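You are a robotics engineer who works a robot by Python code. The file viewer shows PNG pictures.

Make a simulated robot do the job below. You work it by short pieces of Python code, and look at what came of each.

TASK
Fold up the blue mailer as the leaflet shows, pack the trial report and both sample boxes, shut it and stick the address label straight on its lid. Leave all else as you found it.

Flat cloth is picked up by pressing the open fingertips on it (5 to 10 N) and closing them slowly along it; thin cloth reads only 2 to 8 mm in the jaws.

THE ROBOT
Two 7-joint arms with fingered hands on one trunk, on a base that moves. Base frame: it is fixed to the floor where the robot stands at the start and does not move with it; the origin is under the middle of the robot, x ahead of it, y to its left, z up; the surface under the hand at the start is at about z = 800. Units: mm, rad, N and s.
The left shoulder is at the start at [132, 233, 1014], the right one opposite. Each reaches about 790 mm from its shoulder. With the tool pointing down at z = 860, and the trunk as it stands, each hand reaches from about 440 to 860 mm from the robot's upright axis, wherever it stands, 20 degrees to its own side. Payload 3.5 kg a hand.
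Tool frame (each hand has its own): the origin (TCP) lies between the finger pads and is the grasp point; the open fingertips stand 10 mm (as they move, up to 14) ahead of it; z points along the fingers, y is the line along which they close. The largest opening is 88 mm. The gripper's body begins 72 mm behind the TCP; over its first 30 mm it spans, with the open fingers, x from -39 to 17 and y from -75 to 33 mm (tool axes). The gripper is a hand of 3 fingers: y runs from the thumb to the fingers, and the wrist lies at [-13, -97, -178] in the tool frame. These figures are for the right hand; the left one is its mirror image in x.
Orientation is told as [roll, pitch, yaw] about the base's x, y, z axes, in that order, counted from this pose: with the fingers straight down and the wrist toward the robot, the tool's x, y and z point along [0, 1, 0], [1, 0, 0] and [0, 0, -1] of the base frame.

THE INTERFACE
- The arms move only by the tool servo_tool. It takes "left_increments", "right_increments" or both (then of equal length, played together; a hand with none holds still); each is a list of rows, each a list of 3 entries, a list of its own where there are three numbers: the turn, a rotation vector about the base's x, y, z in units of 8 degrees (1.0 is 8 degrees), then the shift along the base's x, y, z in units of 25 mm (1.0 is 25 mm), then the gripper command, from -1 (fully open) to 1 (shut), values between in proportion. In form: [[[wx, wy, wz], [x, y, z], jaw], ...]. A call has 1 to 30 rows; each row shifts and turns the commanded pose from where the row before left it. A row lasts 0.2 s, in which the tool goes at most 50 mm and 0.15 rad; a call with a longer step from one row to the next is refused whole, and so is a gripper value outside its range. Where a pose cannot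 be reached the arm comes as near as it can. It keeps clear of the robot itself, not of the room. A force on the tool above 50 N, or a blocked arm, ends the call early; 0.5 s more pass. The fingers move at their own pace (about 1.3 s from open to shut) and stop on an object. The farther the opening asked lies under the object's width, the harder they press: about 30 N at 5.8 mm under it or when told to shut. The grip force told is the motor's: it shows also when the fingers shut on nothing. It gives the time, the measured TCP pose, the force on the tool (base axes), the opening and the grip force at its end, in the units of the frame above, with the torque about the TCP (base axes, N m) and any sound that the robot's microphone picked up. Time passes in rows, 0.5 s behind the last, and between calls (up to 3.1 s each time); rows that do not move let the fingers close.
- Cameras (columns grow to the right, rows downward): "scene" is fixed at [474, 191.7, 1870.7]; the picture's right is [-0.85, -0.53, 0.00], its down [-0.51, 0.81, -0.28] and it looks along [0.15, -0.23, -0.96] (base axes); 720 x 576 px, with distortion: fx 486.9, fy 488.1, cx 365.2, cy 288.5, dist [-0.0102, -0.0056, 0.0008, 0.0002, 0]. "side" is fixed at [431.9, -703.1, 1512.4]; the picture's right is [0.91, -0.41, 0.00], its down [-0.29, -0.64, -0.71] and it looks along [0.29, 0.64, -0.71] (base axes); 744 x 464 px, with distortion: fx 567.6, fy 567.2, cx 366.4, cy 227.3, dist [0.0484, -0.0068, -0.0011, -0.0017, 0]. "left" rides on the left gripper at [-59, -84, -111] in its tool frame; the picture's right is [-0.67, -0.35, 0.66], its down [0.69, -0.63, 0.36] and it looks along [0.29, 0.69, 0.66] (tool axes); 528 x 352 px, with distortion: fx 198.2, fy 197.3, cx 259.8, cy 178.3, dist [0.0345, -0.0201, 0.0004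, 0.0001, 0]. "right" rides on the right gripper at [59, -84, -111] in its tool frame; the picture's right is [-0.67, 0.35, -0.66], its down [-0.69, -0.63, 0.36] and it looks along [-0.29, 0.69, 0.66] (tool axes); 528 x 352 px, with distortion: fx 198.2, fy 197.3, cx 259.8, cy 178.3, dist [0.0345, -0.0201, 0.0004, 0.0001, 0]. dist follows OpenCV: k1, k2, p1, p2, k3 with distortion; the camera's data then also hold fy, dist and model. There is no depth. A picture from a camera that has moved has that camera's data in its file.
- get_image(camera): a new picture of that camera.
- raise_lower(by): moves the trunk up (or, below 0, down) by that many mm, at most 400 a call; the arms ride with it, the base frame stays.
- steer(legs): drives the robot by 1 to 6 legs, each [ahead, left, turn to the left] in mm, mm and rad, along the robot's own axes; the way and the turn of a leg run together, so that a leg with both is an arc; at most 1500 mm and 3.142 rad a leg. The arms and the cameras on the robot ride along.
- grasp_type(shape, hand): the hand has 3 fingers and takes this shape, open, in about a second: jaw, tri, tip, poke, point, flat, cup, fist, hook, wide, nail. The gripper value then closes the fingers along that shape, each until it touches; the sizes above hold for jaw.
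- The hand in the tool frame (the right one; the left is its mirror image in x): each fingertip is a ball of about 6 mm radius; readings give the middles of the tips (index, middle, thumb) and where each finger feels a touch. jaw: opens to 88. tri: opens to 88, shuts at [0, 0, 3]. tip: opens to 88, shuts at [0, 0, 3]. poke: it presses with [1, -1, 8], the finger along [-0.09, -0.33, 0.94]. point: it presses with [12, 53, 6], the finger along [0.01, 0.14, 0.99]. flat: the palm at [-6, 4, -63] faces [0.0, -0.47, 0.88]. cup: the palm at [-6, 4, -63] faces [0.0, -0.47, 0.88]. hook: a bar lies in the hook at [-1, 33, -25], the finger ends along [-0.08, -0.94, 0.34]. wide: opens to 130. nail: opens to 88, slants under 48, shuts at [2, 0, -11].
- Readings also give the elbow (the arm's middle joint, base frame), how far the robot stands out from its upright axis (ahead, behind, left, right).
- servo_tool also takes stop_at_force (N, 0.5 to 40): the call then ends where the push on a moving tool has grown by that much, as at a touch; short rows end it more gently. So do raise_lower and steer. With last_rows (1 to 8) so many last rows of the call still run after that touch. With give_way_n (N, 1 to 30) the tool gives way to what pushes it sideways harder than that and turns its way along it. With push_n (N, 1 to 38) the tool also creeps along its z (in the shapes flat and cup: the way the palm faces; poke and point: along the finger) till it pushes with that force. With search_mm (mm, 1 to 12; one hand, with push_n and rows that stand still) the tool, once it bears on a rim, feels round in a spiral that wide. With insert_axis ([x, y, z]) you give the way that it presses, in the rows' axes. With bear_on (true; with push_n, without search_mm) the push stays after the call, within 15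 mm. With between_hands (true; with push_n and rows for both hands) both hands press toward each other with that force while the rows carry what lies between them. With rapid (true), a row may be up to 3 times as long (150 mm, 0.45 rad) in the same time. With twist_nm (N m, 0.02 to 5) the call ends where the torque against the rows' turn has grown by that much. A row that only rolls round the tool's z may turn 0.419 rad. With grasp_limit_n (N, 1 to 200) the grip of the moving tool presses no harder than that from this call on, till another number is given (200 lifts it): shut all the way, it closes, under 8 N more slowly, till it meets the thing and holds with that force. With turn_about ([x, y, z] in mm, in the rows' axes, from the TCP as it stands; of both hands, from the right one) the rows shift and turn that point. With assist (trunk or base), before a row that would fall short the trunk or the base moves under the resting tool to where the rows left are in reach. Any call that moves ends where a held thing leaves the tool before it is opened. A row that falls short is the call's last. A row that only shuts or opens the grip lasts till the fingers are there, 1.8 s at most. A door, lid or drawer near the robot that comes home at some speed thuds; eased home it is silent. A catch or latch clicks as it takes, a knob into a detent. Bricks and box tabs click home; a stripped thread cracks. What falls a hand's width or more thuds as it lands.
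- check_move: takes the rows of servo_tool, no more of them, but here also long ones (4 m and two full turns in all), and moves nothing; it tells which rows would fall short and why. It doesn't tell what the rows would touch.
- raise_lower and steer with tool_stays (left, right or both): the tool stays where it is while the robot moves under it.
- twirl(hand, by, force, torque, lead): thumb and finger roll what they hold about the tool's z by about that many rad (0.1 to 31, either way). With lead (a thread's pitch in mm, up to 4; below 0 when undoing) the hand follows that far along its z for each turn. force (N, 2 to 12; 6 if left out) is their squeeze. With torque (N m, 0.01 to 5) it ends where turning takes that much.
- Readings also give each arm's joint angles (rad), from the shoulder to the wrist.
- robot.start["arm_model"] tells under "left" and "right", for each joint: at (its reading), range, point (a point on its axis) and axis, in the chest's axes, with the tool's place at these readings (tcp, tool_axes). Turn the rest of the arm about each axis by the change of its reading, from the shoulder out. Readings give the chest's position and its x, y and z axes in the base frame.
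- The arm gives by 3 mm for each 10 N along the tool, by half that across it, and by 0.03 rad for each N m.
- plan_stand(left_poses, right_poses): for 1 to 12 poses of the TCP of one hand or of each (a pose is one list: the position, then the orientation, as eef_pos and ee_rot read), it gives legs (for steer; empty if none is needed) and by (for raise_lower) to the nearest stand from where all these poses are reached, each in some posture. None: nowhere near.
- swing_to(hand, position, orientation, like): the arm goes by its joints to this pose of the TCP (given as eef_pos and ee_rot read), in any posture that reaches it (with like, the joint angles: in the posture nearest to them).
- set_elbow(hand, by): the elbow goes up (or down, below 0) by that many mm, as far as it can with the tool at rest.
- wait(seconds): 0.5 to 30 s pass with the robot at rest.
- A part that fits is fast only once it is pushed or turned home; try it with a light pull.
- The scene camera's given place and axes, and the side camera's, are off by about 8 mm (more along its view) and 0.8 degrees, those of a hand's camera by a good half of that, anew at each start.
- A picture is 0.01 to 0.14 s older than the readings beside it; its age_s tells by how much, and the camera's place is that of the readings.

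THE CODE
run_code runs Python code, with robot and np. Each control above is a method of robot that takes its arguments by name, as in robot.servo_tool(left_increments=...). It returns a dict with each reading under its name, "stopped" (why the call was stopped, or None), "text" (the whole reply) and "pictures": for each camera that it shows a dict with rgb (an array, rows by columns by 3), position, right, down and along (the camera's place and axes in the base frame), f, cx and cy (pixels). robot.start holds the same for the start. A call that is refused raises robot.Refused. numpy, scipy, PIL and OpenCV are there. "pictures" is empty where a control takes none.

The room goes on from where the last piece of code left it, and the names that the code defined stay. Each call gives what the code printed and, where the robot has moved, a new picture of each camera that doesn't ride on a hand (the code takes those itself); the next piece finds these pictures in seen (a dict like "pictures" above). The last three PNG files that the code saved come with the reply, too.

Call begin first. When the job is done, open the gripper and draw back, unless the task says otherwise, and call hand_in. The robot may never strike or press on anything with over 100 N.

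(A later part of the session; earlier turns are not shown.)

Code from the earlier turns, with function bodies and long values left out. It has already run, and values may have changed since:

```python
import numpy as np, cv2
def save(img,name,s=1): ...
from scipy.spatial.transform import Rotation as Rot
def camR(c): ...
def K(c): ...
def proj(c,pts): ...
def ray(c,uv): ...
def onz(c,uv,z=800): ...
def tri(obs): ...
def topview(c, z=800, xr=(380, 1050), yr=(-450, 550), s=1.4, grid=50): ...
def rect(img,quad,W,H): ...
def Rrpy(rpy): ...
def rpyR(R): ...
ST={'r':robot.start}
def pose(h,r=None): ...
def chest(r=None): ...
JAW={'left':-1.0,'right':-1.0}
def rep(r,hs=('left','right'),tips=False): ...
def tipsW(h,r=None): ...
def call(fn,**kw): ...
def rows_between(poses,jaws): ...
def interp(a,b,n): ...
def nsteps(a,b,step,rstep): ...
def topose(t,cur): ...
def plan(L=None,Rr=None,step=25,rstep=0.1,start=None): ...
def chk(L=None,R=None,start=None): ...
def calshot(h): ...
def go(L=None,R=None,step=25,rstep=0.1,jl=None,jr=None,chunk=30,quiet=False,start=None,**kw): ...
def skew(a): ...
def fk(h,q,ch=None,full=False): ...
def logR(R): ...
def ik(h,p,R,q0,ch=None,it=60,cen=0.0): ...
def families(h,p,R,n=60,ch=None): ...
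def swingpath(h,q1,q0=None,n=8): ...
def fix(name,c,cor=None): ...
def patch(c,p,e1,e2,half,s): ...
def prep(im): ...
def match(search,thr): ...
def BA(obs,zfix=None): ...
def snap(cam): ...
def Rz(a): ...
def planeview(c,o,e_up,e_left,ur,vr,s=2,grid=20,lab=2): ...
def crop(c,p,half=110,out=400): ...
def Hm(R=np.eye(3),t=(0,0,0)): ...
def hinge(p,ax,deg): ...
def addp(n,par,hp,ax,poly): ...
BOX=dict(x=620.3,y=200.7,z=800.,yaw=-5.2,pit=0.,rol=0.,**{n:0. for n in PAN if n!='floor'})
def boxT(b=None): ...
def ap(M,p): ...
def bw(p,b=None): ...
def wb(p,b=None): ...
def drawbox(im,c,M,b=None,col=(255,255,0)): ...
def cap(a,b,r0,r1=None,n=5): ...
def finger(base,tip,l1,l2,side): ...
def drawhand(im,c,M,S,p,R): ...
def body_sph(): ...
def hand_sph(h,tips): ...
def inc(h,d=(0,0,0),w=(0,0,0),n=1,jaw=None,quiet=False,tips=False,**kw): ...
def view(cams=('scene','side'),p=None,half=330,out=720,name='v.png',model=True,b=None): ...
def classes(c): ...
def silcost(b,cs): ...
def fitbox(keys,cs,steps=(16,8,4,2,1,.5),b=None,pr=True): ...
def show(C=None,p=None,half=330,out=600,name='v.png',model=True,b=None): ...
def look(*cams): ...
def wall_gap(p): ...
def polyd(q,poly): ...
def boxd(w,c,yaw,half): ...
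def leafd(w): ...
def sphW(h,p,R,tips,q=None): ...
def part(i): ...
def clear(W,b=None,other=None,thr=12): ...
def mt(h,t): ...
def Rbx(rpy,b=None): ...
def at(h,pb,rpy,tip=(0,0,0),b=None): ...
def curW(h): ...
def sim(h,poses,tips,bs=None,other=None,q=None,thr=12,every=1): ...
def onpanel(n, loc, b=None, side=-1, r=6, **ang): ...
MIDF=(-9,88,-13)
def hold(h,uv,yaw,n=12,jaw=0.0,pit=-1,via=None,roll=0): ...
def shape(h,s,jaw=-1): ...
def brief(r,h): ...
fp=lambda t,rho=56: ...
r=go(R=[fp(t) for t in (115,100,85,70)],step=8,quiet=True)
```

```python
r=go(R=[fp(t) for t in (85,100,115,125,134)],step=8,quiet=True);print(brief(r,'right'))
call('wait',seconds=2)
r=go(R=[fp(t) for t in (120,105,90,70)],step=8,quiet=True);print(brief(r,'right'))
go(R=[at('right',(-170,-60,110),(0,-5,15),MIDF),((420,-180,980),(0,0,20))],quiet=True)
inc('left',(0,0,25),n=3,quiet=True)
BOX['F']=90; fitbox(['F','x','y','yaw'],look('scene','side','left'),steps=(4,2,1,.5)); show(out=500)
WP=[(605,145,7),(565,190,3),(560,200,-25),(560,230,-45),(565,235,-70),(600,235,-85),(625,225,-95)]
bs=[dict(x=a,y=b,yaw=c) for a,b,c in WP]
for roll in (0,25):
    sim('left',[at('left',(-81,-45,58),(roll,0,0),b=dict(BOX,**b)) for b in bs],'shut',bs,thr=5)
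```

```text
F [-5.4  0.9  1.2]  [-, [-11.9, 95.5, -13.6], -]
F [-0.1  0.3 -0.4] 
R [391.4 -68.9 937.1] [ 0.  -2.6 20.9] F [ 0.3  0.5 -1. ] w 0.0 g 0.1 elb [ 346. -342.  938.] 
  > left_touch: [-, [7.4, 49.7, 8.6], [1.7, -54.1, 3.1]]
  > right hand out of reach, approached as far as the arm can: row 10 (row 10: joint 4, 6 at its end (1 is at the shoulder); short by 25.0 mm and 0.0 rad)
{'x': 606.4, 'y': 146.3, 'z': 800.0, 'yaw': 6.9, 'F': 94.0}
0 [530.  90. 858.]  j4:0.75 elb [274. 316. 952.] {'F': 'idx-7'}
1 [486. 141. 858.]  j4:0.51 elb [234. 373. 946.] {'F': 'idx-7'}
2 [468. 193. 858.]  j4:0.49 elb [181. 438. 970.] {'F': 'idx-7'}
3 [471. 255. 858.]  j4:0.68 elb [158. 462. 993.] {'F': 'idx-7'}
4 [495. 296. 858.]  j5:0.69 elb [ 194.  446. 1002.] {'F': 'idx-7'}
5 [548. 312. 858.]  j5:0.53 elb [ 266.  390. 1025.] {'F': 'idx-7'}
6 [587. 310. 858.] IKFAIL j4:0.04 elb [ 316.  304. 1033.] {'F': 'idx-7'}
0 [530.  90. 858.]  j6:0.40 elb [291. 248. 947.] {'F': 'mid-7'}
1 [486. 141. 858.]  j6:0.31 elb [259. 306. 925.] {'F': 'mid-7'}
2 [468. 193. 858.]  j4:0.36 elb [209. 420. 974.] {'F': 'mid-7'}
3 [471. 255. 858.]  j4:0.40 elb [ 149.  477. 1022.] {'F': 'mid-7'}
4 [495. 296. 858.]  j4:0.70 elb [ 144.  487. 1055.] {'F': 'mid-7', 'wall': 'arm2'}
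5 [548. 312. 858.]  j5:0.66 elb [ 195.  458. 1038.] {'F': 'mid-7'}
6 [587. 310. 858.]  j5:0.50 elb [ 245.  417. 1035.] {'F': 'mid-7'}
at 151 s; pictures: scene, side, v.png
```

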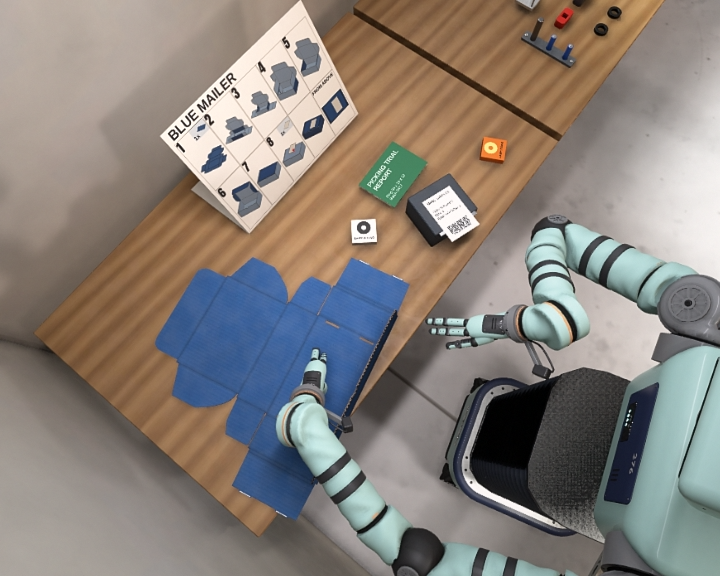

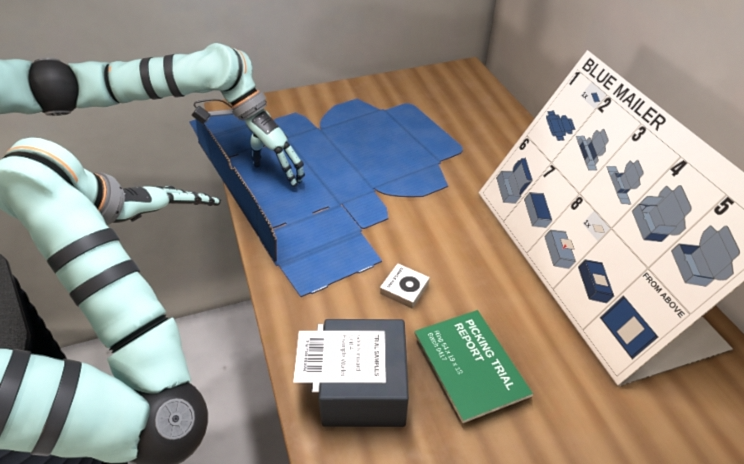

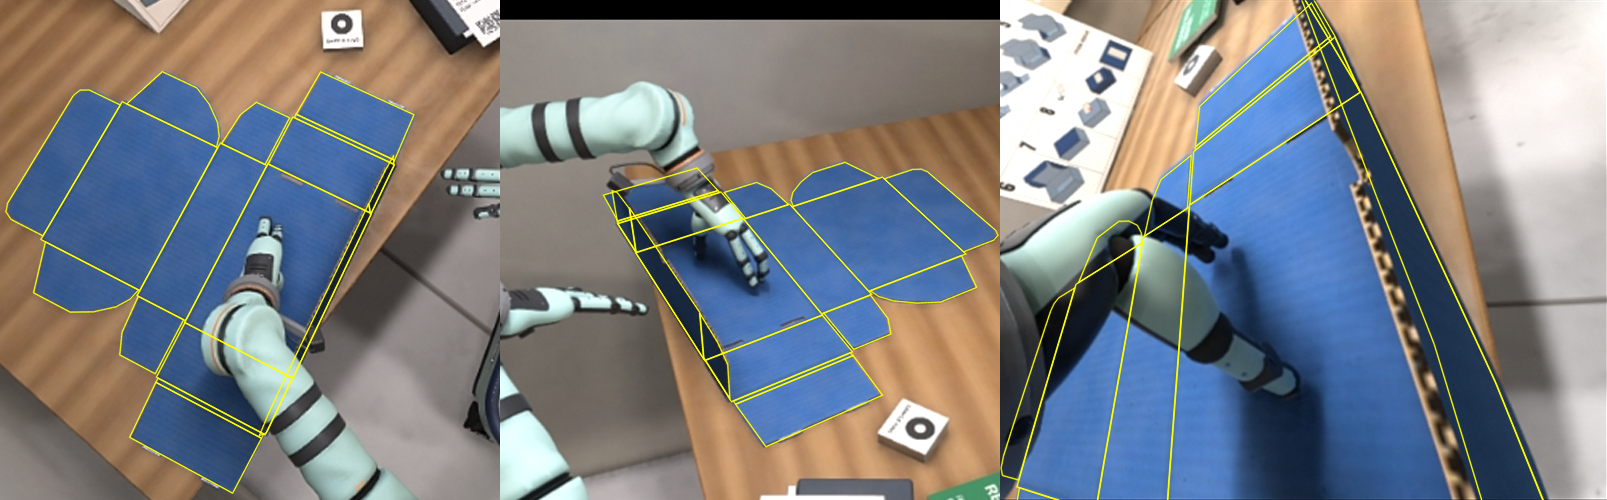

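```python
BOX['F']=95
def chest_at(x,y,hd,z=1110):
    cx=np.interp(z,[900,1009,1110,1210],[105,72,31,-5]); pt=np.interp(z,[900,1009,1110,1210],[27,19.1,11,4])
    return np.array([x,y,0.])+Rz(hd)@[cx,0,0]+[0,0,z], Rz(hd)@Rot.from_euler('y',pt,degrees=True).as_matrix()
class stance:
    def __init__(s,*a): s.c=chest_at(*a)
    def __enter__(s): s.old=ST['r']; ST['r']=dict(ST['r'],**{'chest position':s.c[0],'chest axes':s.c[1].T})
    def __exit__(s,*a): ST['r']=s.old
c=snap('scene'); save(topview(c,820,xr=(480,860),yr=(-600,-100),s=2.4,grid=20),'items.png')
WP=[(605,146,7),(570,185,3),(555,195,-25),(555,225,-45),(560,230,-62),(585,230,-80)]
bs=[dict(x=a,y=b,yaw=c) for a,b,c in WP]
QN=np.array([1.6,0.85,-0.7,1.6,1.8,-2.0,1.4])
for stn in [(40,-110,20,1110),(70,-150,28,1110),(20,-110,15,1060)]:
  with stance(*stn):
    print(stn)
    sim('left',[at('left',(-81,-80,58),(0,0,0),b=dict(BOX,**b)) for b in bs],'shut',bs,thr=-10,q=QN)
    b=dict(BOX,**bs[-1])
    sim('left',[at('left',(-10,-40,12),(0,0,30),b=b)],'open',[bs[-1]],thr=-10,q=QN)
    sim('right',[at('right',onpanel('B',(81+70,-105),b=b,B=t),(0,0,yw),MIDF,b=b) for t,yw in((0,120),(45,125),(90,130),(135,135))],'flat',[dict(bs[-1],B=t) for t in(0,45,90,135)],thr=3,q=QN)
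```

```text
(40, -110, 20, 1110)
0 [534.  57. 858.]  j4:0.70 elb [281. 295. 993.] {}
1 [493. 101. 858.]  j4:0.49 elb [239. 346. 993.] {}
2 [448. 157. 858.]  j4:0.39 elb [ 160.  410. 1018.] {}
3 [441. 226. 858.]  j4:0.58 elb [ 124.  430. 1045.] {}
4 [451. 264. 858.]  j5:0.66 elb [ 138.  425. 1043.] {}
5 [492. 296. 858.]  j5:0.40 elb [ 201.  395. 1042.] {}
0 [544. 233. 812.]  j2:1.05 elb [208. 343. 949.] {}
0 [435.  13. 781.]  j4:0.35 elb [ 447. -333.  927.] {'B': 'mid-7', 'lid': 'mid-5', 'eBr': 'idx-5', 'Dr': 'mid-2', 'table': 'mid-8'}
1 [437.  22. 833.]  j4:0.30 elb [ 465. -323.  954.] {'B': 'mid-3', 'lid': 'mid-6', 'eBr': 'idx-3', 'Dr': 'palm-12'}
2 [434.  63. 858.]  j4:0.40 elb [ 474. -283.  969.] {'B': 'idx-3', 'lid': 'mid2', 'eBr': 'idx-3', 'Dr': 'idx-7'}
3 [430. 109. 843.]  j4:0.57 elb [ 466. -247.  963.] {'B': 'mid0', 'lid': 'mid2', 'eBr': 'idx1', 'Dr': 'idx-3'}
(70, -150, 28, 1110)
0 [534.  57. 858.]  j4:0.69 elb [256. 275. 985.] {}
1 [493. 101. 858.]  j4:0.51 elb [209. 321. 985.] {}
2 [448. 157. 858.]  j4:0.45 elb [ 131.  374. 1010.] {}
3 [441. 226. 858.]  j4:0.69 elb [ 107.  387. 1030.] {}
4 [451. 264. 858.]  j5:0.61 elb [ 131.  381. 1031.] {}
5 [492. 296. 858.]  j5:0.37 elb [ 204.  347. 1040.] {}
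0 [544. 233. 812.]  j2:0.96 elb [206. 303. 955.] {}
0 [435.  13. 781.]  j4:0.31 elb [ 512. -307.  939.] {'B': 'mid-7', 'lid': 'mid-5', 'eBr': 'idx-5', 'Dr': 'mid-2', 'table': 'mid-8'}
1 [437.  22. 833.]  j4:0.25 elb [ 527. -296.  966.] {'B': 'mid-3', 'lid': 'mid-6', 'eBr': 'idx-3', 'Dr': 'palm-12'}
2 [434.  63. 858.]  j4:0.35 elb [ 530. -259.  982.] {'B': 'idx-3', 'lid': 'mid2', 'eBr': 'idx-3', 'Dr': 'idx-7'}
3 [430. 109. 843.]  j4:0.53 elb [ 518. -228.  974.] {'B': 'mid0', 'lid': 'mid2', 'eBr': 'idx1', 'Dr': 'idx-3'}
(20, -110, 15, 1060)
0 [534.  57. 858.]  j4:0.57 elb [311. 309. 977.] {}
1 [493. 101. 858.]  j4:0.37 elb [269. 360. 977.] {}
2 [448. 157. 858.]  j4:0.27 elb [178. 421. 984.] {}
3 [441. 226. 858.]  j4:0.47 elb [ 131.  440. 1003.] {}
4 [451. 264. 858.]  j5:0.61 elb [144. 436. 999.] {}
5 [492. 296. 858.]  j5:0.36 elb [204. 412. 996.] {}
0 [544. 233. 812.]  j4:0.98 elb [219. 368. 913.] {}
0 [435.  13. 781.]  j4:0.33 elb [ 450. -329.  904.] {'B': 'mid-7', 'lid': 'mid-5', 'eBr': 'idx-5', 'Dr': 'mid-2', 'table': 'mid-8', 'disp': 'arm2'}
1 [437.  22. 833.]  j4:0.31 elb [ 467. -318.  935.] {'B': 'mid-3', 'lid': 'mid-6', 'eBr': 'idx-3', 'Dr': 'palm-12'}
2 [434.  63. 858.]  j4:0.43 elb [ 472. -278.  952.] {'B': 'idx-3', 'lid': 'mid2', 'eBr': 'idx-3', 'Dr': 'idx-7'}
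3 [430. 109. 843.]  j4:0.59 elb [ 461. -243.  940.] {'B': 'mid0', 'lid': 'mid2', 'eBr': 'idx1', 'Dr': 'idx-3'}
at 151 s; pictures: items.png
```

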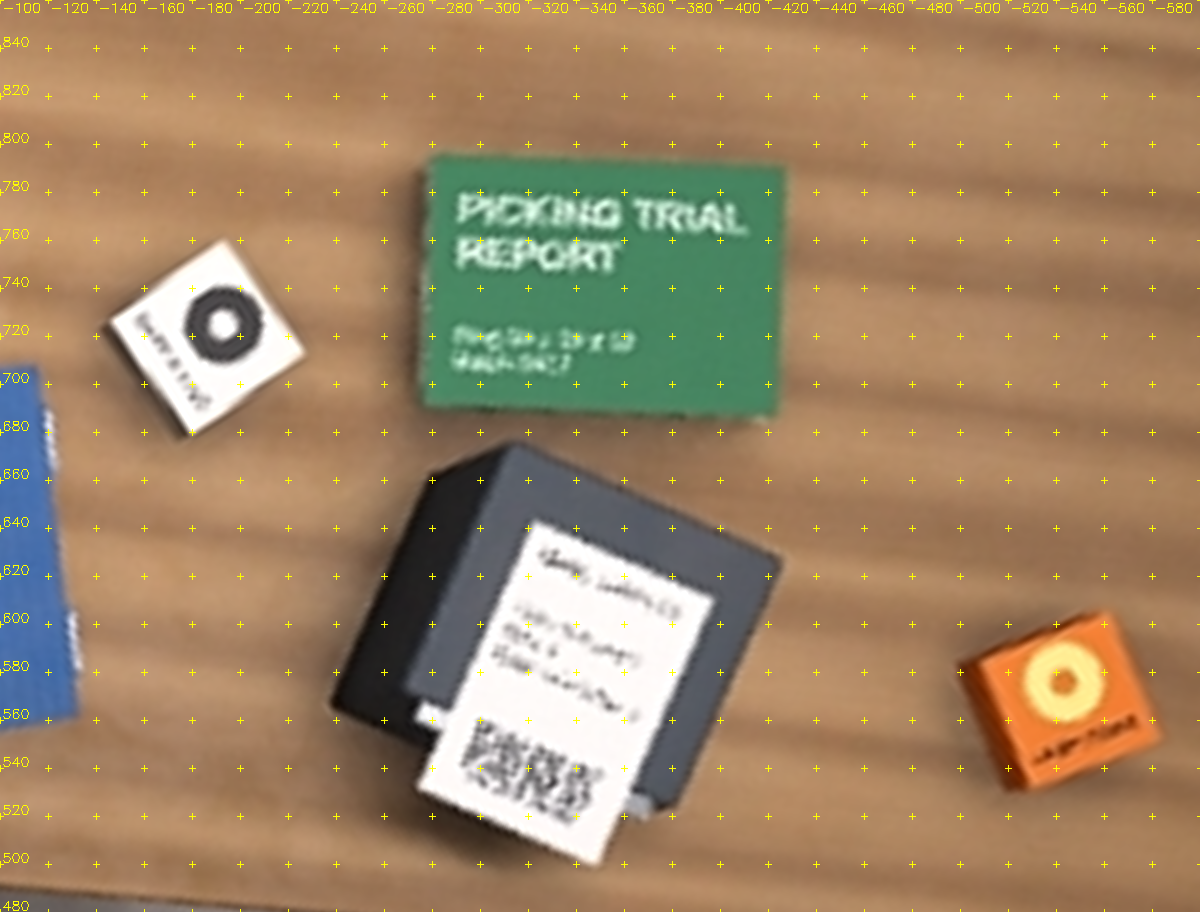

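```python
def rb():
    x,y,hd=ST['r']['robot x, y, heading']; return np.array([x,y,0.]),np.degrees(hd)
def rpose(p,rpy):
    o,hd=rb(); return o+Rz(hd)@np.array(p,float),Rz(hd)@Rrpy(np.radians(rpy))
def drive(x,y,hd,**kw):
    o,h0=rb(); d=(np.array([x,y,0])-o)@Rz(h0)
    legs=[]
    if np.linalg.norm(d)>3: legs.append([float(d[0]),float(d[1]),0.0])
    if abs(hd-h0)>0.3: legs.append([0.0,0.0,float(np.radians(hd-h0))])
    r=call('steer',legs=legs,**kw); print(r['robot x, y, heading'],r['stands out']); rep(r); return r
go(L=at('left',(0,0,130),(0,0,-30)),chunk=5)
go(R=[rpose((500,-130,980),(0,0,5)),rpose((540,-280,1060),(0,0,5))])
drive(40,-110,20)
JAW['left']=0.1
r=go(L=[at('left',(-87,-80,130),(0,0,0))],chunk=5)
r=go(L=[at('left',(-86,-80,56),(0,0,0))],chunk=5,step=15); print(clear(curW('left')))
fitbox(['F','x','y','yaw'],look('scene','side','left'),steps=(2,1,.5)); show(out=500)
```

```text
L [606.5 147.9 927.9] [  0.3   0.1 -23.2] F [0.5 0.  0.4] w 80.7 g 0.1 elb [ 288.  347. 1034.] gap 207
R [ 563.9 -223.3 1057.2] [ 0.3  0.1 14.8] F [-0.2 -0.8  0.4] w 0.0 g 0.1 elb [ 352. -432. 1035.] 
[39.2, -109.2, 0.342] [703.0, 262.0, 411.0, 523.0]
L [615.4 182.3 928.4] [  0.1   0.3 -13.2] F [0.3 0.1 0.2] w 80.7 g 0.1 elb [ 263.  325. 1030.] gap 231
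R [ 638.7 -190.5 1056. ] [ 0.3  0.1 24.9] F [-1.2  0.5  0.7] w 0.0 g 0.0 elb [ 465. -430. 1038.] 
L [530.1  57.9 929.9] [ 0.5 -0.3  7. ] F [ 0.1 -0.2  0.6] w 38.6 g 0.1 elb [ 289.  296. 1033.] gap 259
L [532.4  54.9 854.5] [-0.2  0.2  6.8] F [-1.  -0.2  0.2] w 38.6 g 0.2 elb [273. 294. 988.] gap 262
{'F': 'idx10'}
{'x': 604.9, 'y': 146.8, 'z': 800.0, 'yaw': 6.7, 'F': 92.0}
at 163 s; pictures: scene, side, v.png
```

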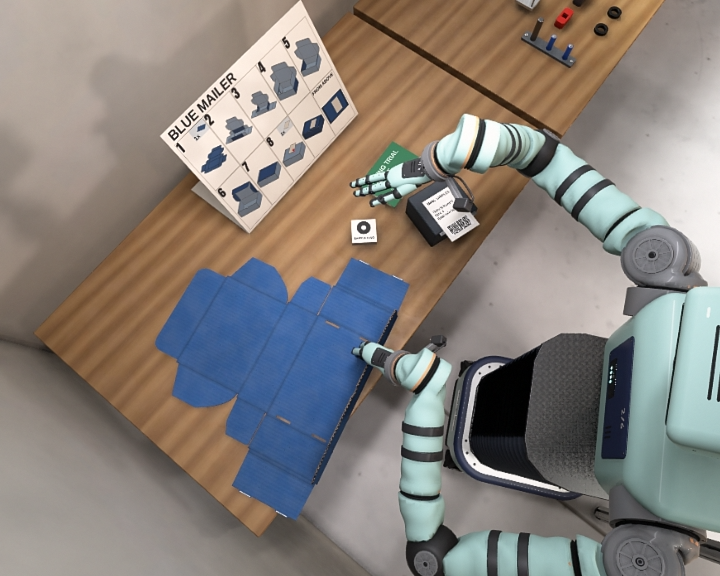

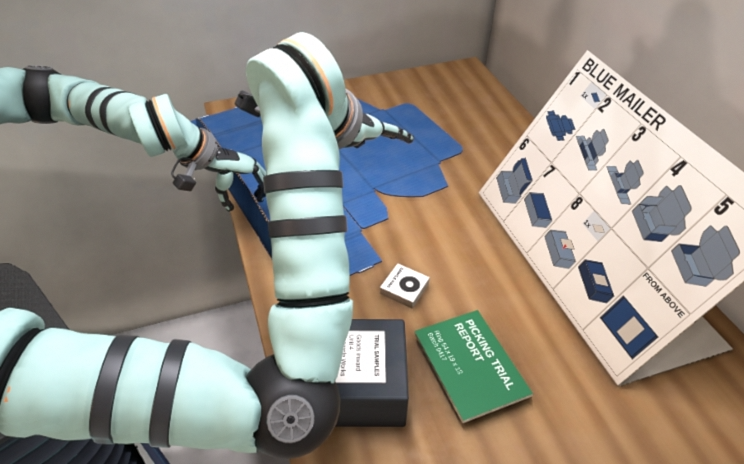

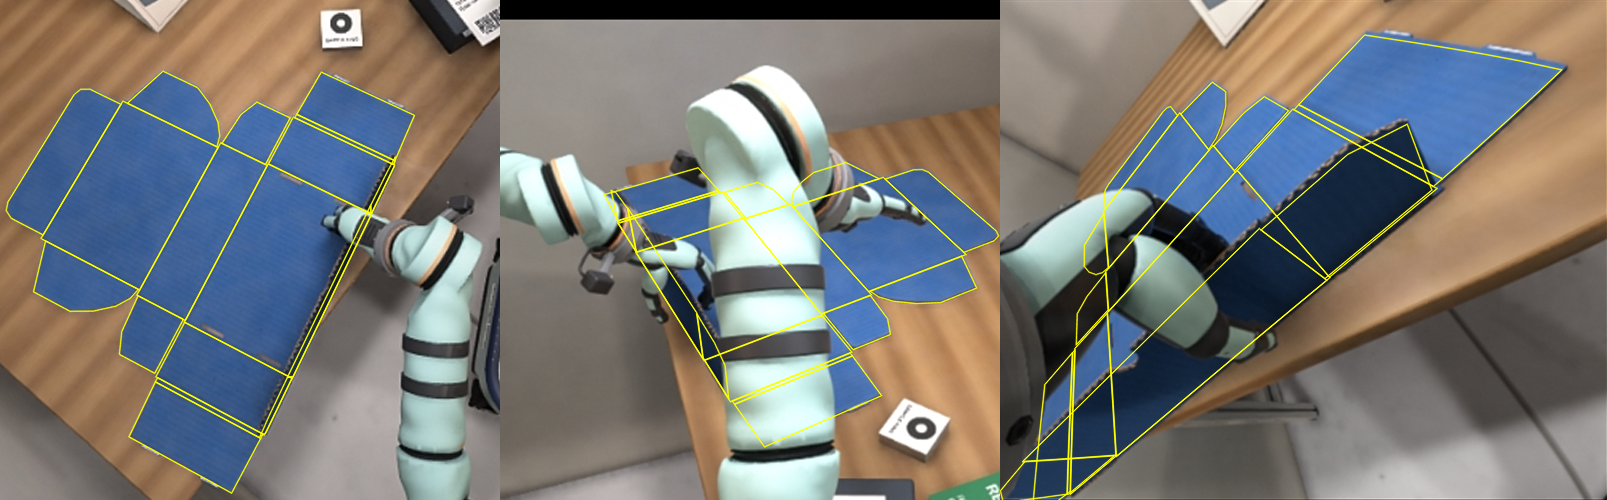

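```python
BOX.update(x=605.9,y=145.8,yaw=6.9,F=95)
go(L=at('left',(-77,-80,55),(0,0,0)),quiet=True)
r=inc('left',n=2,jaw=1,grasp_limit_n=20,tips=True)
def grip_rel(h):
    p,R=pose(h); return wb(p),Rz(-BOX['yaw'])@R
def carry(h,wps,rel,step=10,rstep=0.05,dz=0,**kw):
    # interpolate the box pose, not the hand pose
    cur=np.array([BOX['x'],BOX['y'],BOX['yaw']]); ps=[]
    for w in wps:
        w=np.array(w,float); n=int(max(1,np.linalg.norm((w-cur)[:2])/20,abs(w[2]-cur[2])/5))
        for s in np.linspace(0,1,n+1)[1:]:
            c=cur+(w-cur)*s; ps.append(at(h,rel[0]+[0,0,dz],rel[1],b=dict(BOX,x=c[0],y=c[1],yaw=c[2])))
        cur=w
    r=go(**{'L' if h=='left' else 'R':ps},step=step,rstep=rstep,chunk=8 if h=='left' else 30,**kw)
    p,R=pose(h); yaw=np.degrees(Rot.from_matrix(R@rel[1].T).as_rotvec()[2]); o=p-Rz(yaw)@rel[0]
    BOX.update(x=o[0],y=o[1],yaw=yaw); print('expect',np.round([o[0],o[1],yaw],1)); return r
REL=grip_rel('left'); print(REL[0])
carry('left',[(572,185,3),(558,195,-15)],REL)
fitbox(['x','y','yaw'],look('scene','side','left')); show(out=500)
```

```text
L [537.4  56.3 856.4] [-0.2  0.2  6.9] F [ 0.  -0.1  0. ] w 0.1 g 20.1 elb [275. 290. 991.] gap 265
   tips [[541.6, 49.6, 853.4], [540.7, 64.5, 853.3], [529.9, 54.7, 854.0]]
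  > left_touch: [[-7.1, 0.4, 2.5], [8.7, 0.5, 3.8], [-1.6, -2.6, 1.4]]
[-78.756125   -80.62240864  56.4       ]
L [460.6 139.1 856.4] [ -0.1  -0.3 -14.8] F [-0.3 -0.6  0.1] w 0.1 g 19.8 elb [ 176.  388. 1002.] gap 173
  > left_touch: [[-5.7, 0.7, 3.0], [7.4, -0.6, 3.6], [-1.5, -3.2, 2.2]]
expect [557.4 196.9 -14.8]
{'x': 549.4, 'y': 205.9, 'z': 800.0, 'yaw': -9.2, 'F': 95.0}
at 169 s; pictures: scene, side, v.png
```

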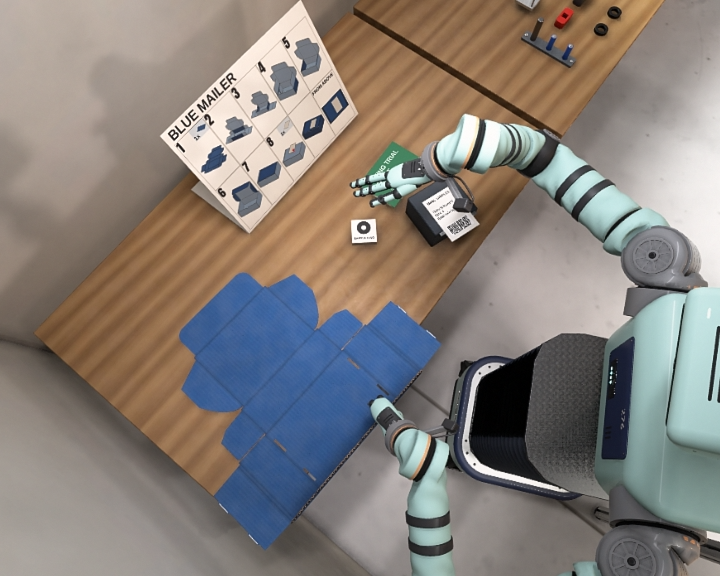

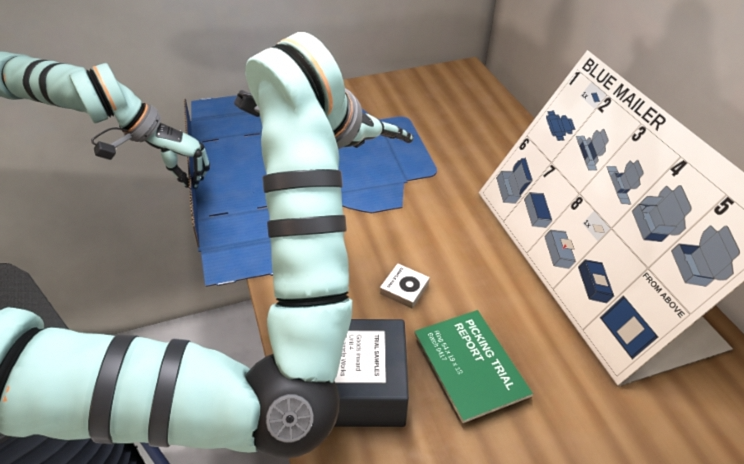

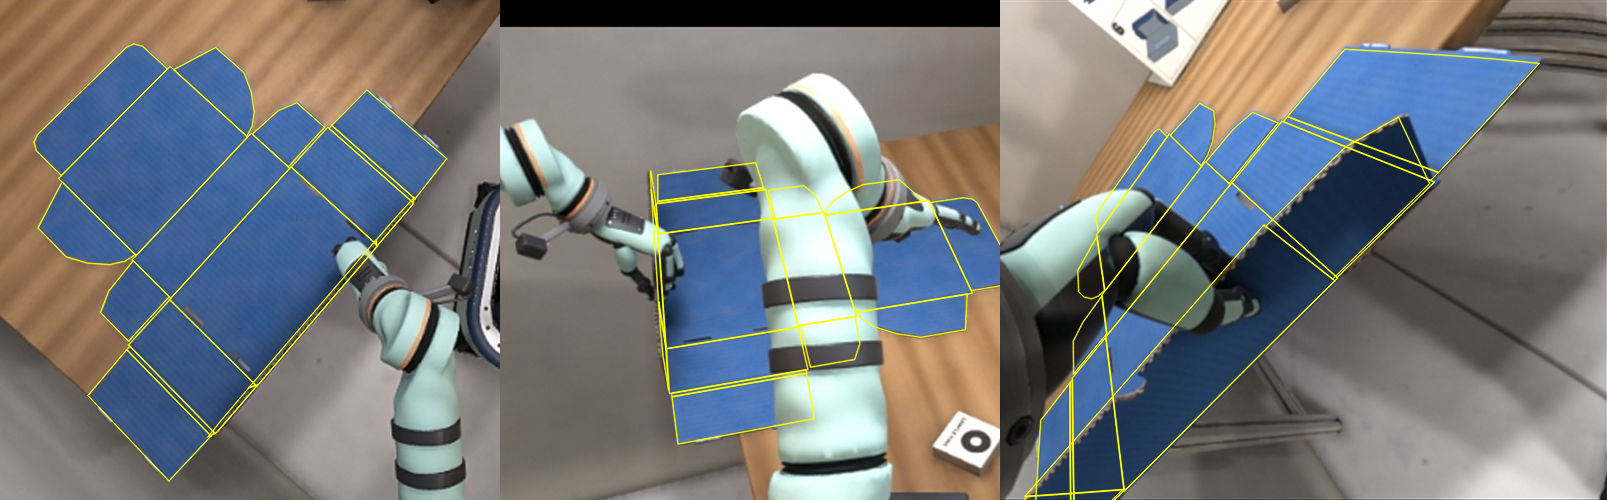

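```python
REL=grip_rel('left'); print(REL[0])
carry('left',[(553,212,-25),(555,228,-42),(557,232,-52)],REL)
fitbox(['x','y','yaw'],look('scene','side','left')); show(out=500)
```

```text
[-76.94459041 -80.12156178  56.4       ]
L [445.5 242.1 857.3] [ -0.3  -0.3 -57.6] F [ 0.2  0.5 -0.5] w 0.1 g 20.2 elb [ 126.  418. 1027.] gap 145
  > left_touch: [[-4.9, 2.3, 3.6], [7.9, -1.2, 2.5], [0.3, -2.5, 2.7]]
expect [556.  230.8 -52. ]
{'x': 555.0, 'y': 252.8, 'z': 800.0, 'yaw': -40.7, 'F': 95.0}
at 173 s; pictures: scene, side, v.png
```

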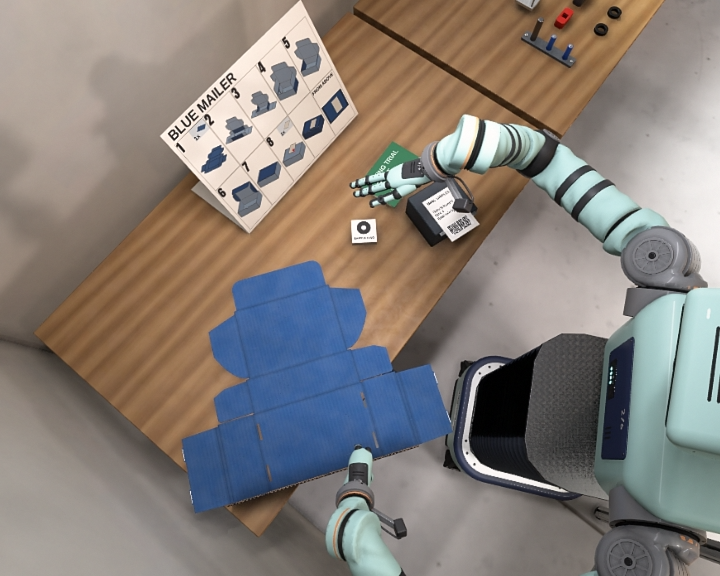

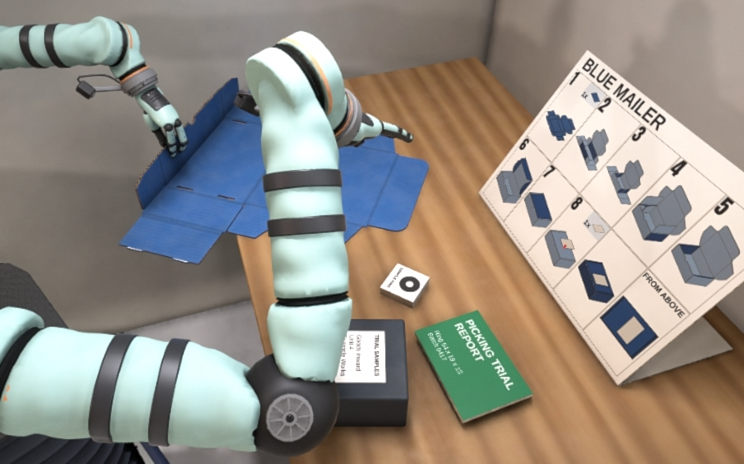

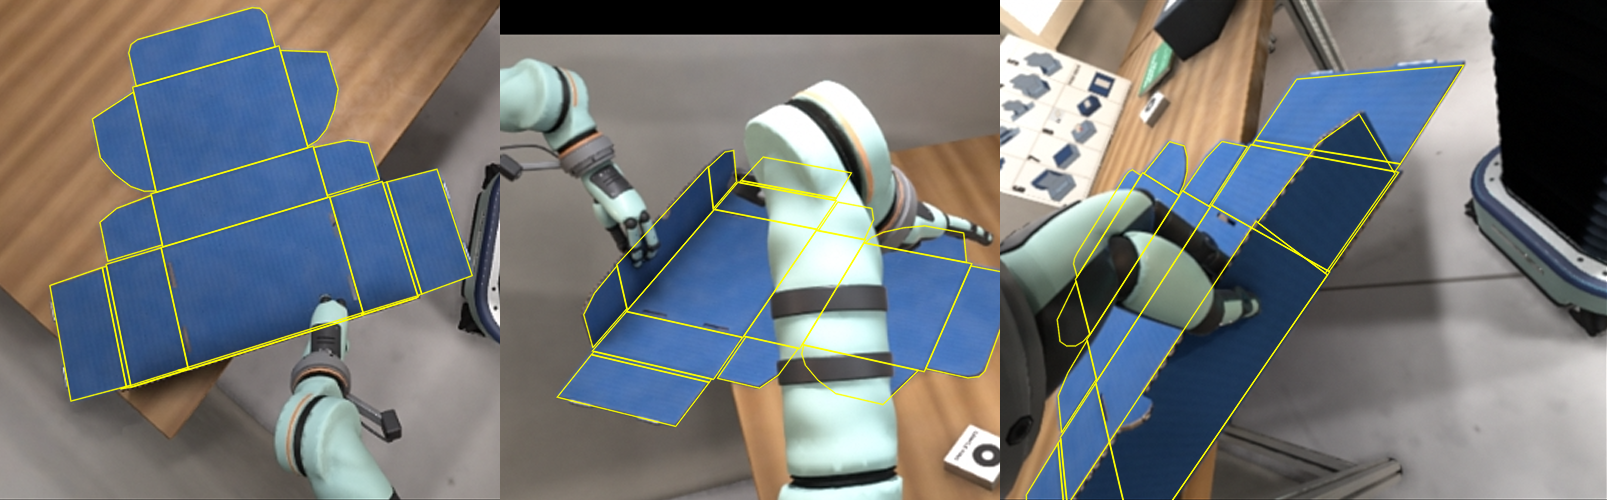

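```python
inc('left',n=1,jaw=1,grasp_limit_n=30,quiet=True)
REL=grip_rel('left'); print(REL[0])
carry('left',[(565,240,-52),(580,236,-66),(592,236,-76)],REL)
fitbox(['x','y','yaw'],look('scene','side','left')); show(out=500)
```

```text
[-75.99182325 -79.72799895  57.3       ]
L [497.7 289.5 855.8] [ -0.3  -0.4 -92.9] F [0.4 0.5 0.9] w 0.1 g 29.7 elb [ 222.  369. 1035.] gap 189
  > left_touch: [[-6.2, 1.6, 2.3], [7.9, -0.8, 3.6], [0.1, -3.2, 2.2]]
expect [593.4 235.  -76. ]
{'x': 585.9, 'y': 228.0, 'z': 800.0, 'yaw': -81.0, 'F': 95.0}
at 177 s; pictures: scene, side, v.png
```

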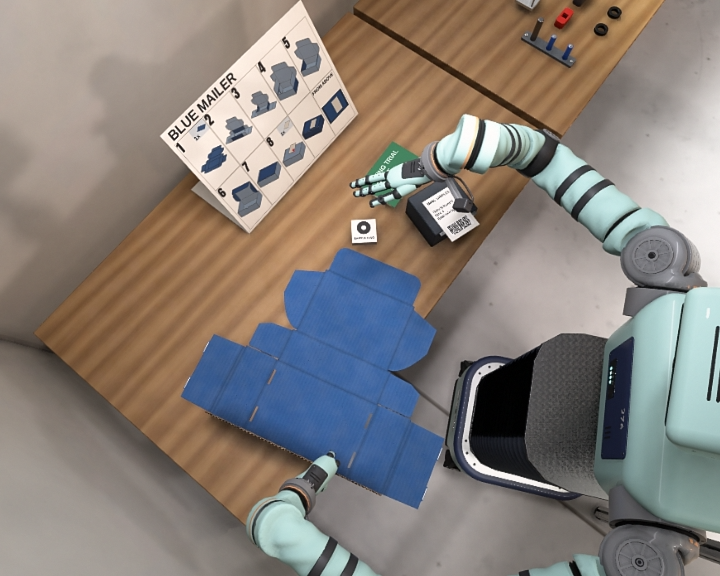

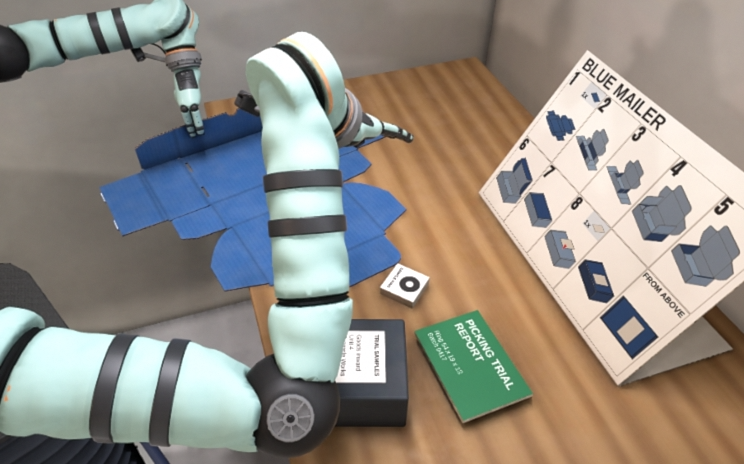

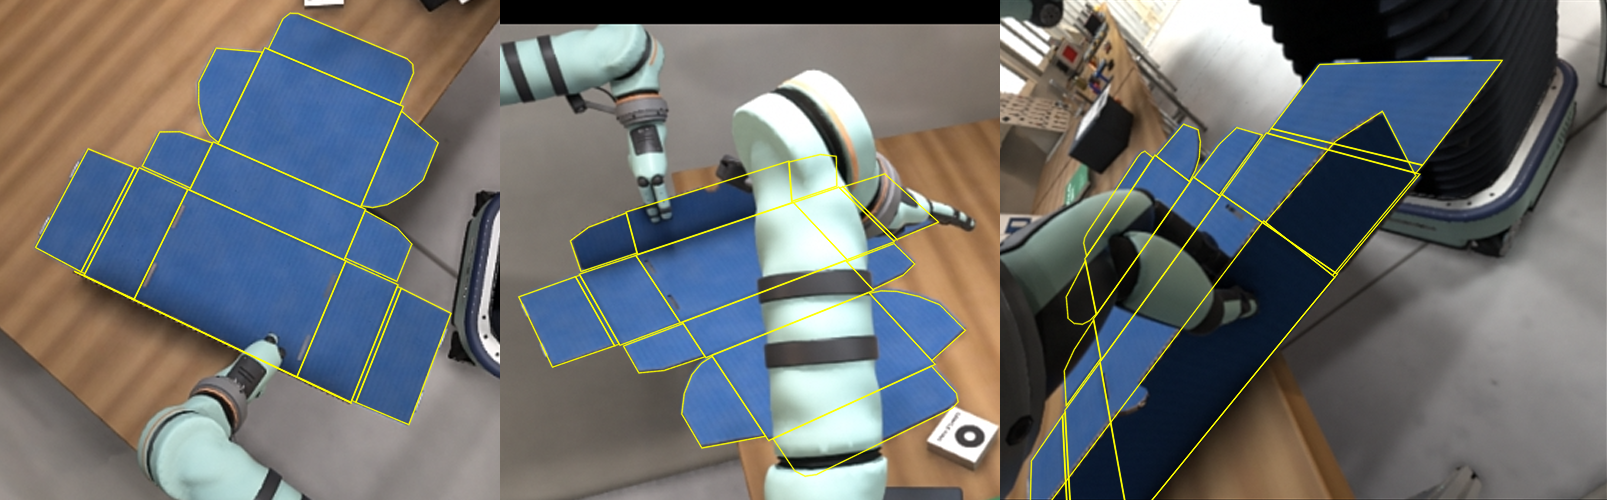

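```python
inc('left',n=2,jaw=0.1,quiet=True)
inc('left',(0,0,70),n=4,quiet=True)
go(L=at('left',(-20,-30,140),(0,0,45)),chunk=5)
fitbox(['x','y','yaw','F'],look('scene','side','left'),steps=(2,1,.5))
def bp(t,v=-100,rho=66):
    pit=np.interp(t,[0,45,100],[-27,-22,-5])
    return at('right',onpanel('B',(81+rho,v),B=t),(0,pit,138),MIDF)
TH=[(-25,-135),(0,-130),(15,-115),(30,-100),(45,-95),(60,-90),(80,-85),(100,-85),(135,-85)]
for stn in [(-30,-60,12,1110),(-20,-70,15,1060)]:
  with stance(*stn):
    print(stn)
    q,WL=sim('left',[at('left',(0,-5,12),(0,-1,40))],'open',[dict(B=100)],thr=40,q=QN)
    sim('right',[bp(t,v) for t,v in TH],'flat',[dict(B=max(t,0)) for t,v in TH],WL,thr=8,q=QN)
```

```text
L [553.6 244.8 940.4] [  0.1   0.2 -35.8] F [ 0.   0.5 -0.9] w 38.7 g 0.1 elb [ 208.  392. 1080.] gap 167
{'x': 586.4, 'y': 227.5, 'z': 800.0, 'yaw': -82.0, 'F': 99.5}
(-30, -60, 12, 1110)
0 [581. 227. 812.]  j2:0.98 elb [232. 341. 966.] {'floor': 'mid1', 'F': 'wrist26', 'B': 'idx19', 'lid': 'idx27', 'table': 'mid4'}
0 [424.  17. 715.]  j4:0.63 elb [ 234. -393.  857.] {}
1 [430.   9. 742.]  j4:0.55 elb [ 246. -405.  870.] {'B': 'mid7', 'eBr': 'idx-7', 'Dr': 'mid3'}
2 [444.  10. 762.]  j4:0.54 elb [ 268. -404.  885.] {'B': 'mid-3', 'lid': 'mid3', 'eBr': 'idx-7', 'Dr': 'mid-9'}
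3 [457.  16. 781.]  j4:0.54 elb [ 290. -398.  899.] {'B': 'idx-6', 'lid': 'mid-4', 'eBr': 'idx-8', 'Dr': 'mid-9'}
4 [460.  24. 798.]  j4:0.53 elb [ 305. -388.  908.] {'B': 'idx-7', 'lid': 'mid-1', 'eBr': 'idx-7', 'Dr': 'idx-6'}
5 [462.  34. 816.]  j4:0.53 elb [ 328. -372.  925.] {'B': 'idx-7', 'lid': 'idx-3', 'eBr': 'idx-3', 'Dr': 'idx-5'}
6 [462.  52. 835.]  j4:0.57 elb [ 353. -342.  945.] {'B': 'idx-6', 'lid': 'idx-6', 'eBr': 'idx4', 'Dr': 'idx-3'}
7 [457.  73. 847.]  j4:0.65 elb [ 372. -308.  964.] {'B': 'idx-7', 'lid': 'idx-4', 'eBr': 'idx6', 'Dr': 'idx-1'}
8 [452. 110. 833.]  j4:0.76 elb [ 370. -272.  956.] {'B': 'idx-3', 'lid': 'idx-3', 'Dr': 'idx2'}
(-20, -70, 15, 1060)
0 [581. 227. 812.]  j2:1.03 elb [241. 357. 924.] {'floor': 'mid1', 'F': 'wrist26', 'B': 'idx19', 'lid': 'idx27', 'table': 'mid4'}
0 [424.  17. 715.]  j4:0.37 elb [ 275. -407.  812.] {}
1 [430.   9. 742.]  j4:0.30 elb [ 288. -416.  826.] {'B': 'mid7', 'eBr': 'idx-7', 'Dr': 'mid3'}
2 [444.  10. 762.]  j4:0.29 elb [ 310. -412.  839.] {'B': 'mid-3', 'lid': 'mid3', 'eBr': 'idx-7', 'Dr': 'mid-9'}
3 [457.  16. 781.]  j4:0.30 elb [ 332. -403.  852.] {'B': 'idx-6', 'lid': 'mid-4', 'eBr': 'idx-8', 'Dr': 'mid-9'}
4 [460.  24. 798.]  j4:0.29 elb [ 348. -390.  860.] {'B': 'idx-7', 'lid': 'mid-1', 'eBr': 'idx-7', 'Dr': 'idx-6'}
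5 [462.  34. 816.]  j4:0.31 elb [ 372. -368.  876.] {'B': 'idx-7', 'lid': 'idx-3', 'eBr': 'idx-3', 'Dr': 'idx-5'}
6 [462.  52. 835.]  j4:0.37 elb [ 399. -334.  898.] {'B': 'idx-6', 'lid': 'idx-6', 'eBr': 'idx4', 'Dr': 'idx-3'}
7 [457.  73. 847.]  j4:0.46 elb [ 418. -297.  919.] {'B': 'idx-7', 'lid': 'idx-4', 'eBr': 'idx6', 'Dr': 'idx-1'}
8 [452. 110. 833.]  j4:0.57 elb [ 415. -262.  911.] {'B': 'idx-3', 'lid': 'idx-3', 'Dr': 'idx2'}
at 183 s; pictures: scene, side
```

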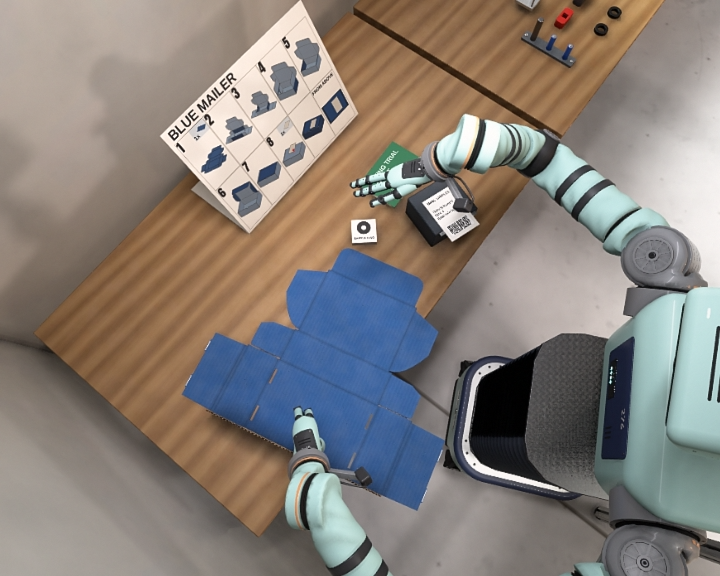

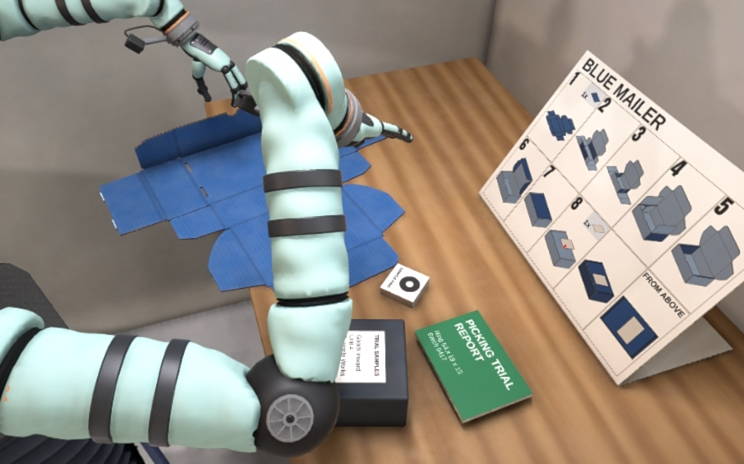

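```python
BOX['F']=98
drive(-30,-60,12)
hold('left',(0,-5),40,n=24,jaw=-0.9,via=[at('left',(0,-5,130),(0,-1,40))])
ps=[at('right',(230,-230,170),(0,-10,120),MIDF),at('right',(200,-225,40),(0,-27,135),MIDF),at('right',(200,-225,-35),(0,-27,138),MIDF),bp(-25,-135)]
sim('right',ps,'flat',None,curW('left'),thr=25)
```

```text
[-31.6, -63.0, 0.217] [649.0, 257.0, 490.0, 523.0]
L [524.5 221.7 940.1] [  0.1   0.1 -43.5] F [ 0.   0.  -0.1] w 38.7 g 0.2 elb [ 199.  416. 1083.] gap 143
R [ 550.6 -218.4 1057.9] [ 0.2  0.1 17.4] F [ 0.1 -0.4 -0.1] w 0.0 g 0.1 elb [ 350. -435. 1039.] 
L [583.8 228.5 811.7] [  0.3  -1.9 -41.9] F [-1.3  2.2 22.7] w 83.4 g 0.1 elb [ 232.  356. 1013.] gap 201
   tips [[616.6, 192.8, 810.6], [624.1, 203.6, 810.1], [546.4, 262.3, 809.1]]
  > left_touch: [-, [8.0, 48.5, 9.5], [0.1, -49.7, 6.6]]
0 [318. -77. 942.] IKFAIL j4:0.00 elb [ 284. -287.  865.] {}
1 [340. -54. 788.]  j4:0.13 elb [  90. -424.  833.] {}
2 [343. -57. 713.]  j4:0.38 elb [  94. -436.  840.] {}
3 [424.  17. 715.]  j4:0.66 elb [ 175. -363.  822.] {'eBr': 'idx8', 'Dr': 'mid14'}
at 192 s; pictures: scene, side
```

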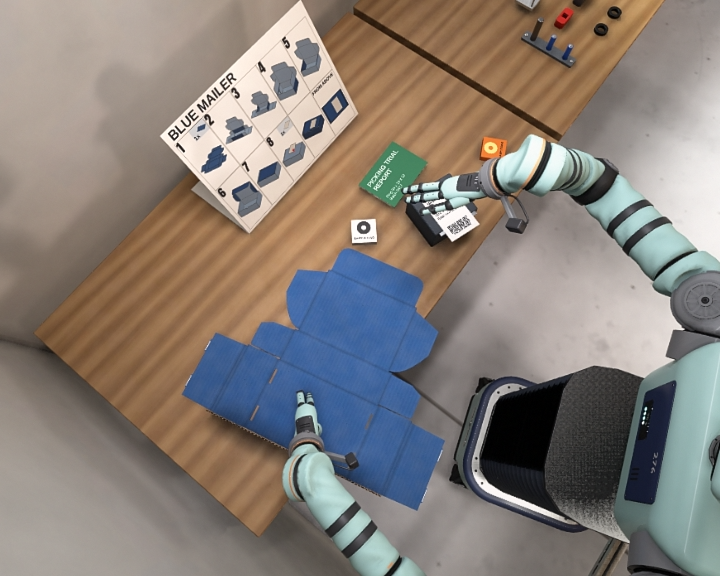

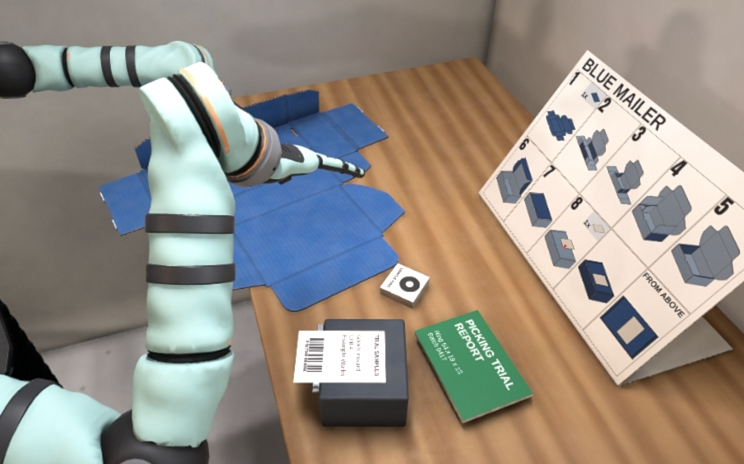

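```python
ps=[((480,-90,980),(0,-8,35)),at('right',(190,-150,70),(0,-20,132),MIDF),at('right',(178,-205,30),(0,-25,138),MIDF),at('right',(178,-205,-35),(0,-27,138),MIDF),bp(-25,-135)]
ps[0]=topose(ps[0],pose('right'))
sim('right',ps,'flat',None,curW('left'),thr=25); chk(R=ps)
r=go(R=ps,step=20); rep(r,('right',),True)
fitbox(['x','y','yaw'],look('scene','side','left'),steps=(2,1,.5)); show(out=500)
```

```text
0 [480. -90. 980.]  j4:0.28 elb [ 336. -359.  933.] {}
1 [407. -36. 828.]  j4:0.22 elb [ 169. -360.  819.] {}
2 [359. -34. 781.]  j4:0.23 elb [ 109. -393.  820.] {}
3 [360. -32. 713.]  j4:0.44 elb [  93. -399.  821.] {}
4 [424.  17. 715.]  j4:0.66 elb [ 157. -349.  813.] {'eBr': 'idx8', 'Dr': 'mid14'}
every row is in reach
right fingertips at the last pose, as now bent (base frame): [[454.0, 74.0, 766.0], [474.0, 72.0, 768.0], [412.0, 57.0, 771.0]]
R [425.   17.2 714.1] [ -0.2 -26.7  56. ] F [-0.7  0.3  0.2] w 0.0 g 0.1 elb [ 167. -360.  822.] 
  > left_touch: [-, [8.4, 50.0, 9.7], [-3.2, -54.2, 5.8]]
R [425.   17.2 714.1] [ -0.2 -26.7  56. ] F [-0.7  0.3  0.2] w 0.0 g 0.1 elb [ 167. -360.  822.] 
   tips [[452.2, 74.5, 767.1], [473.0, 72.5, 768.1], [410.8, 57.0, 770.9]]
  > left_touch: [-, [8.4, 50.0, 9.7], [-3.2, -54.2, 5.8]]
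{'x': 586.4, 'y': 228.5, 'z': 800.0, 'yaw': -82.0, 'F': 98.0}
at 202 s; pictures: scene, side, v.png
```

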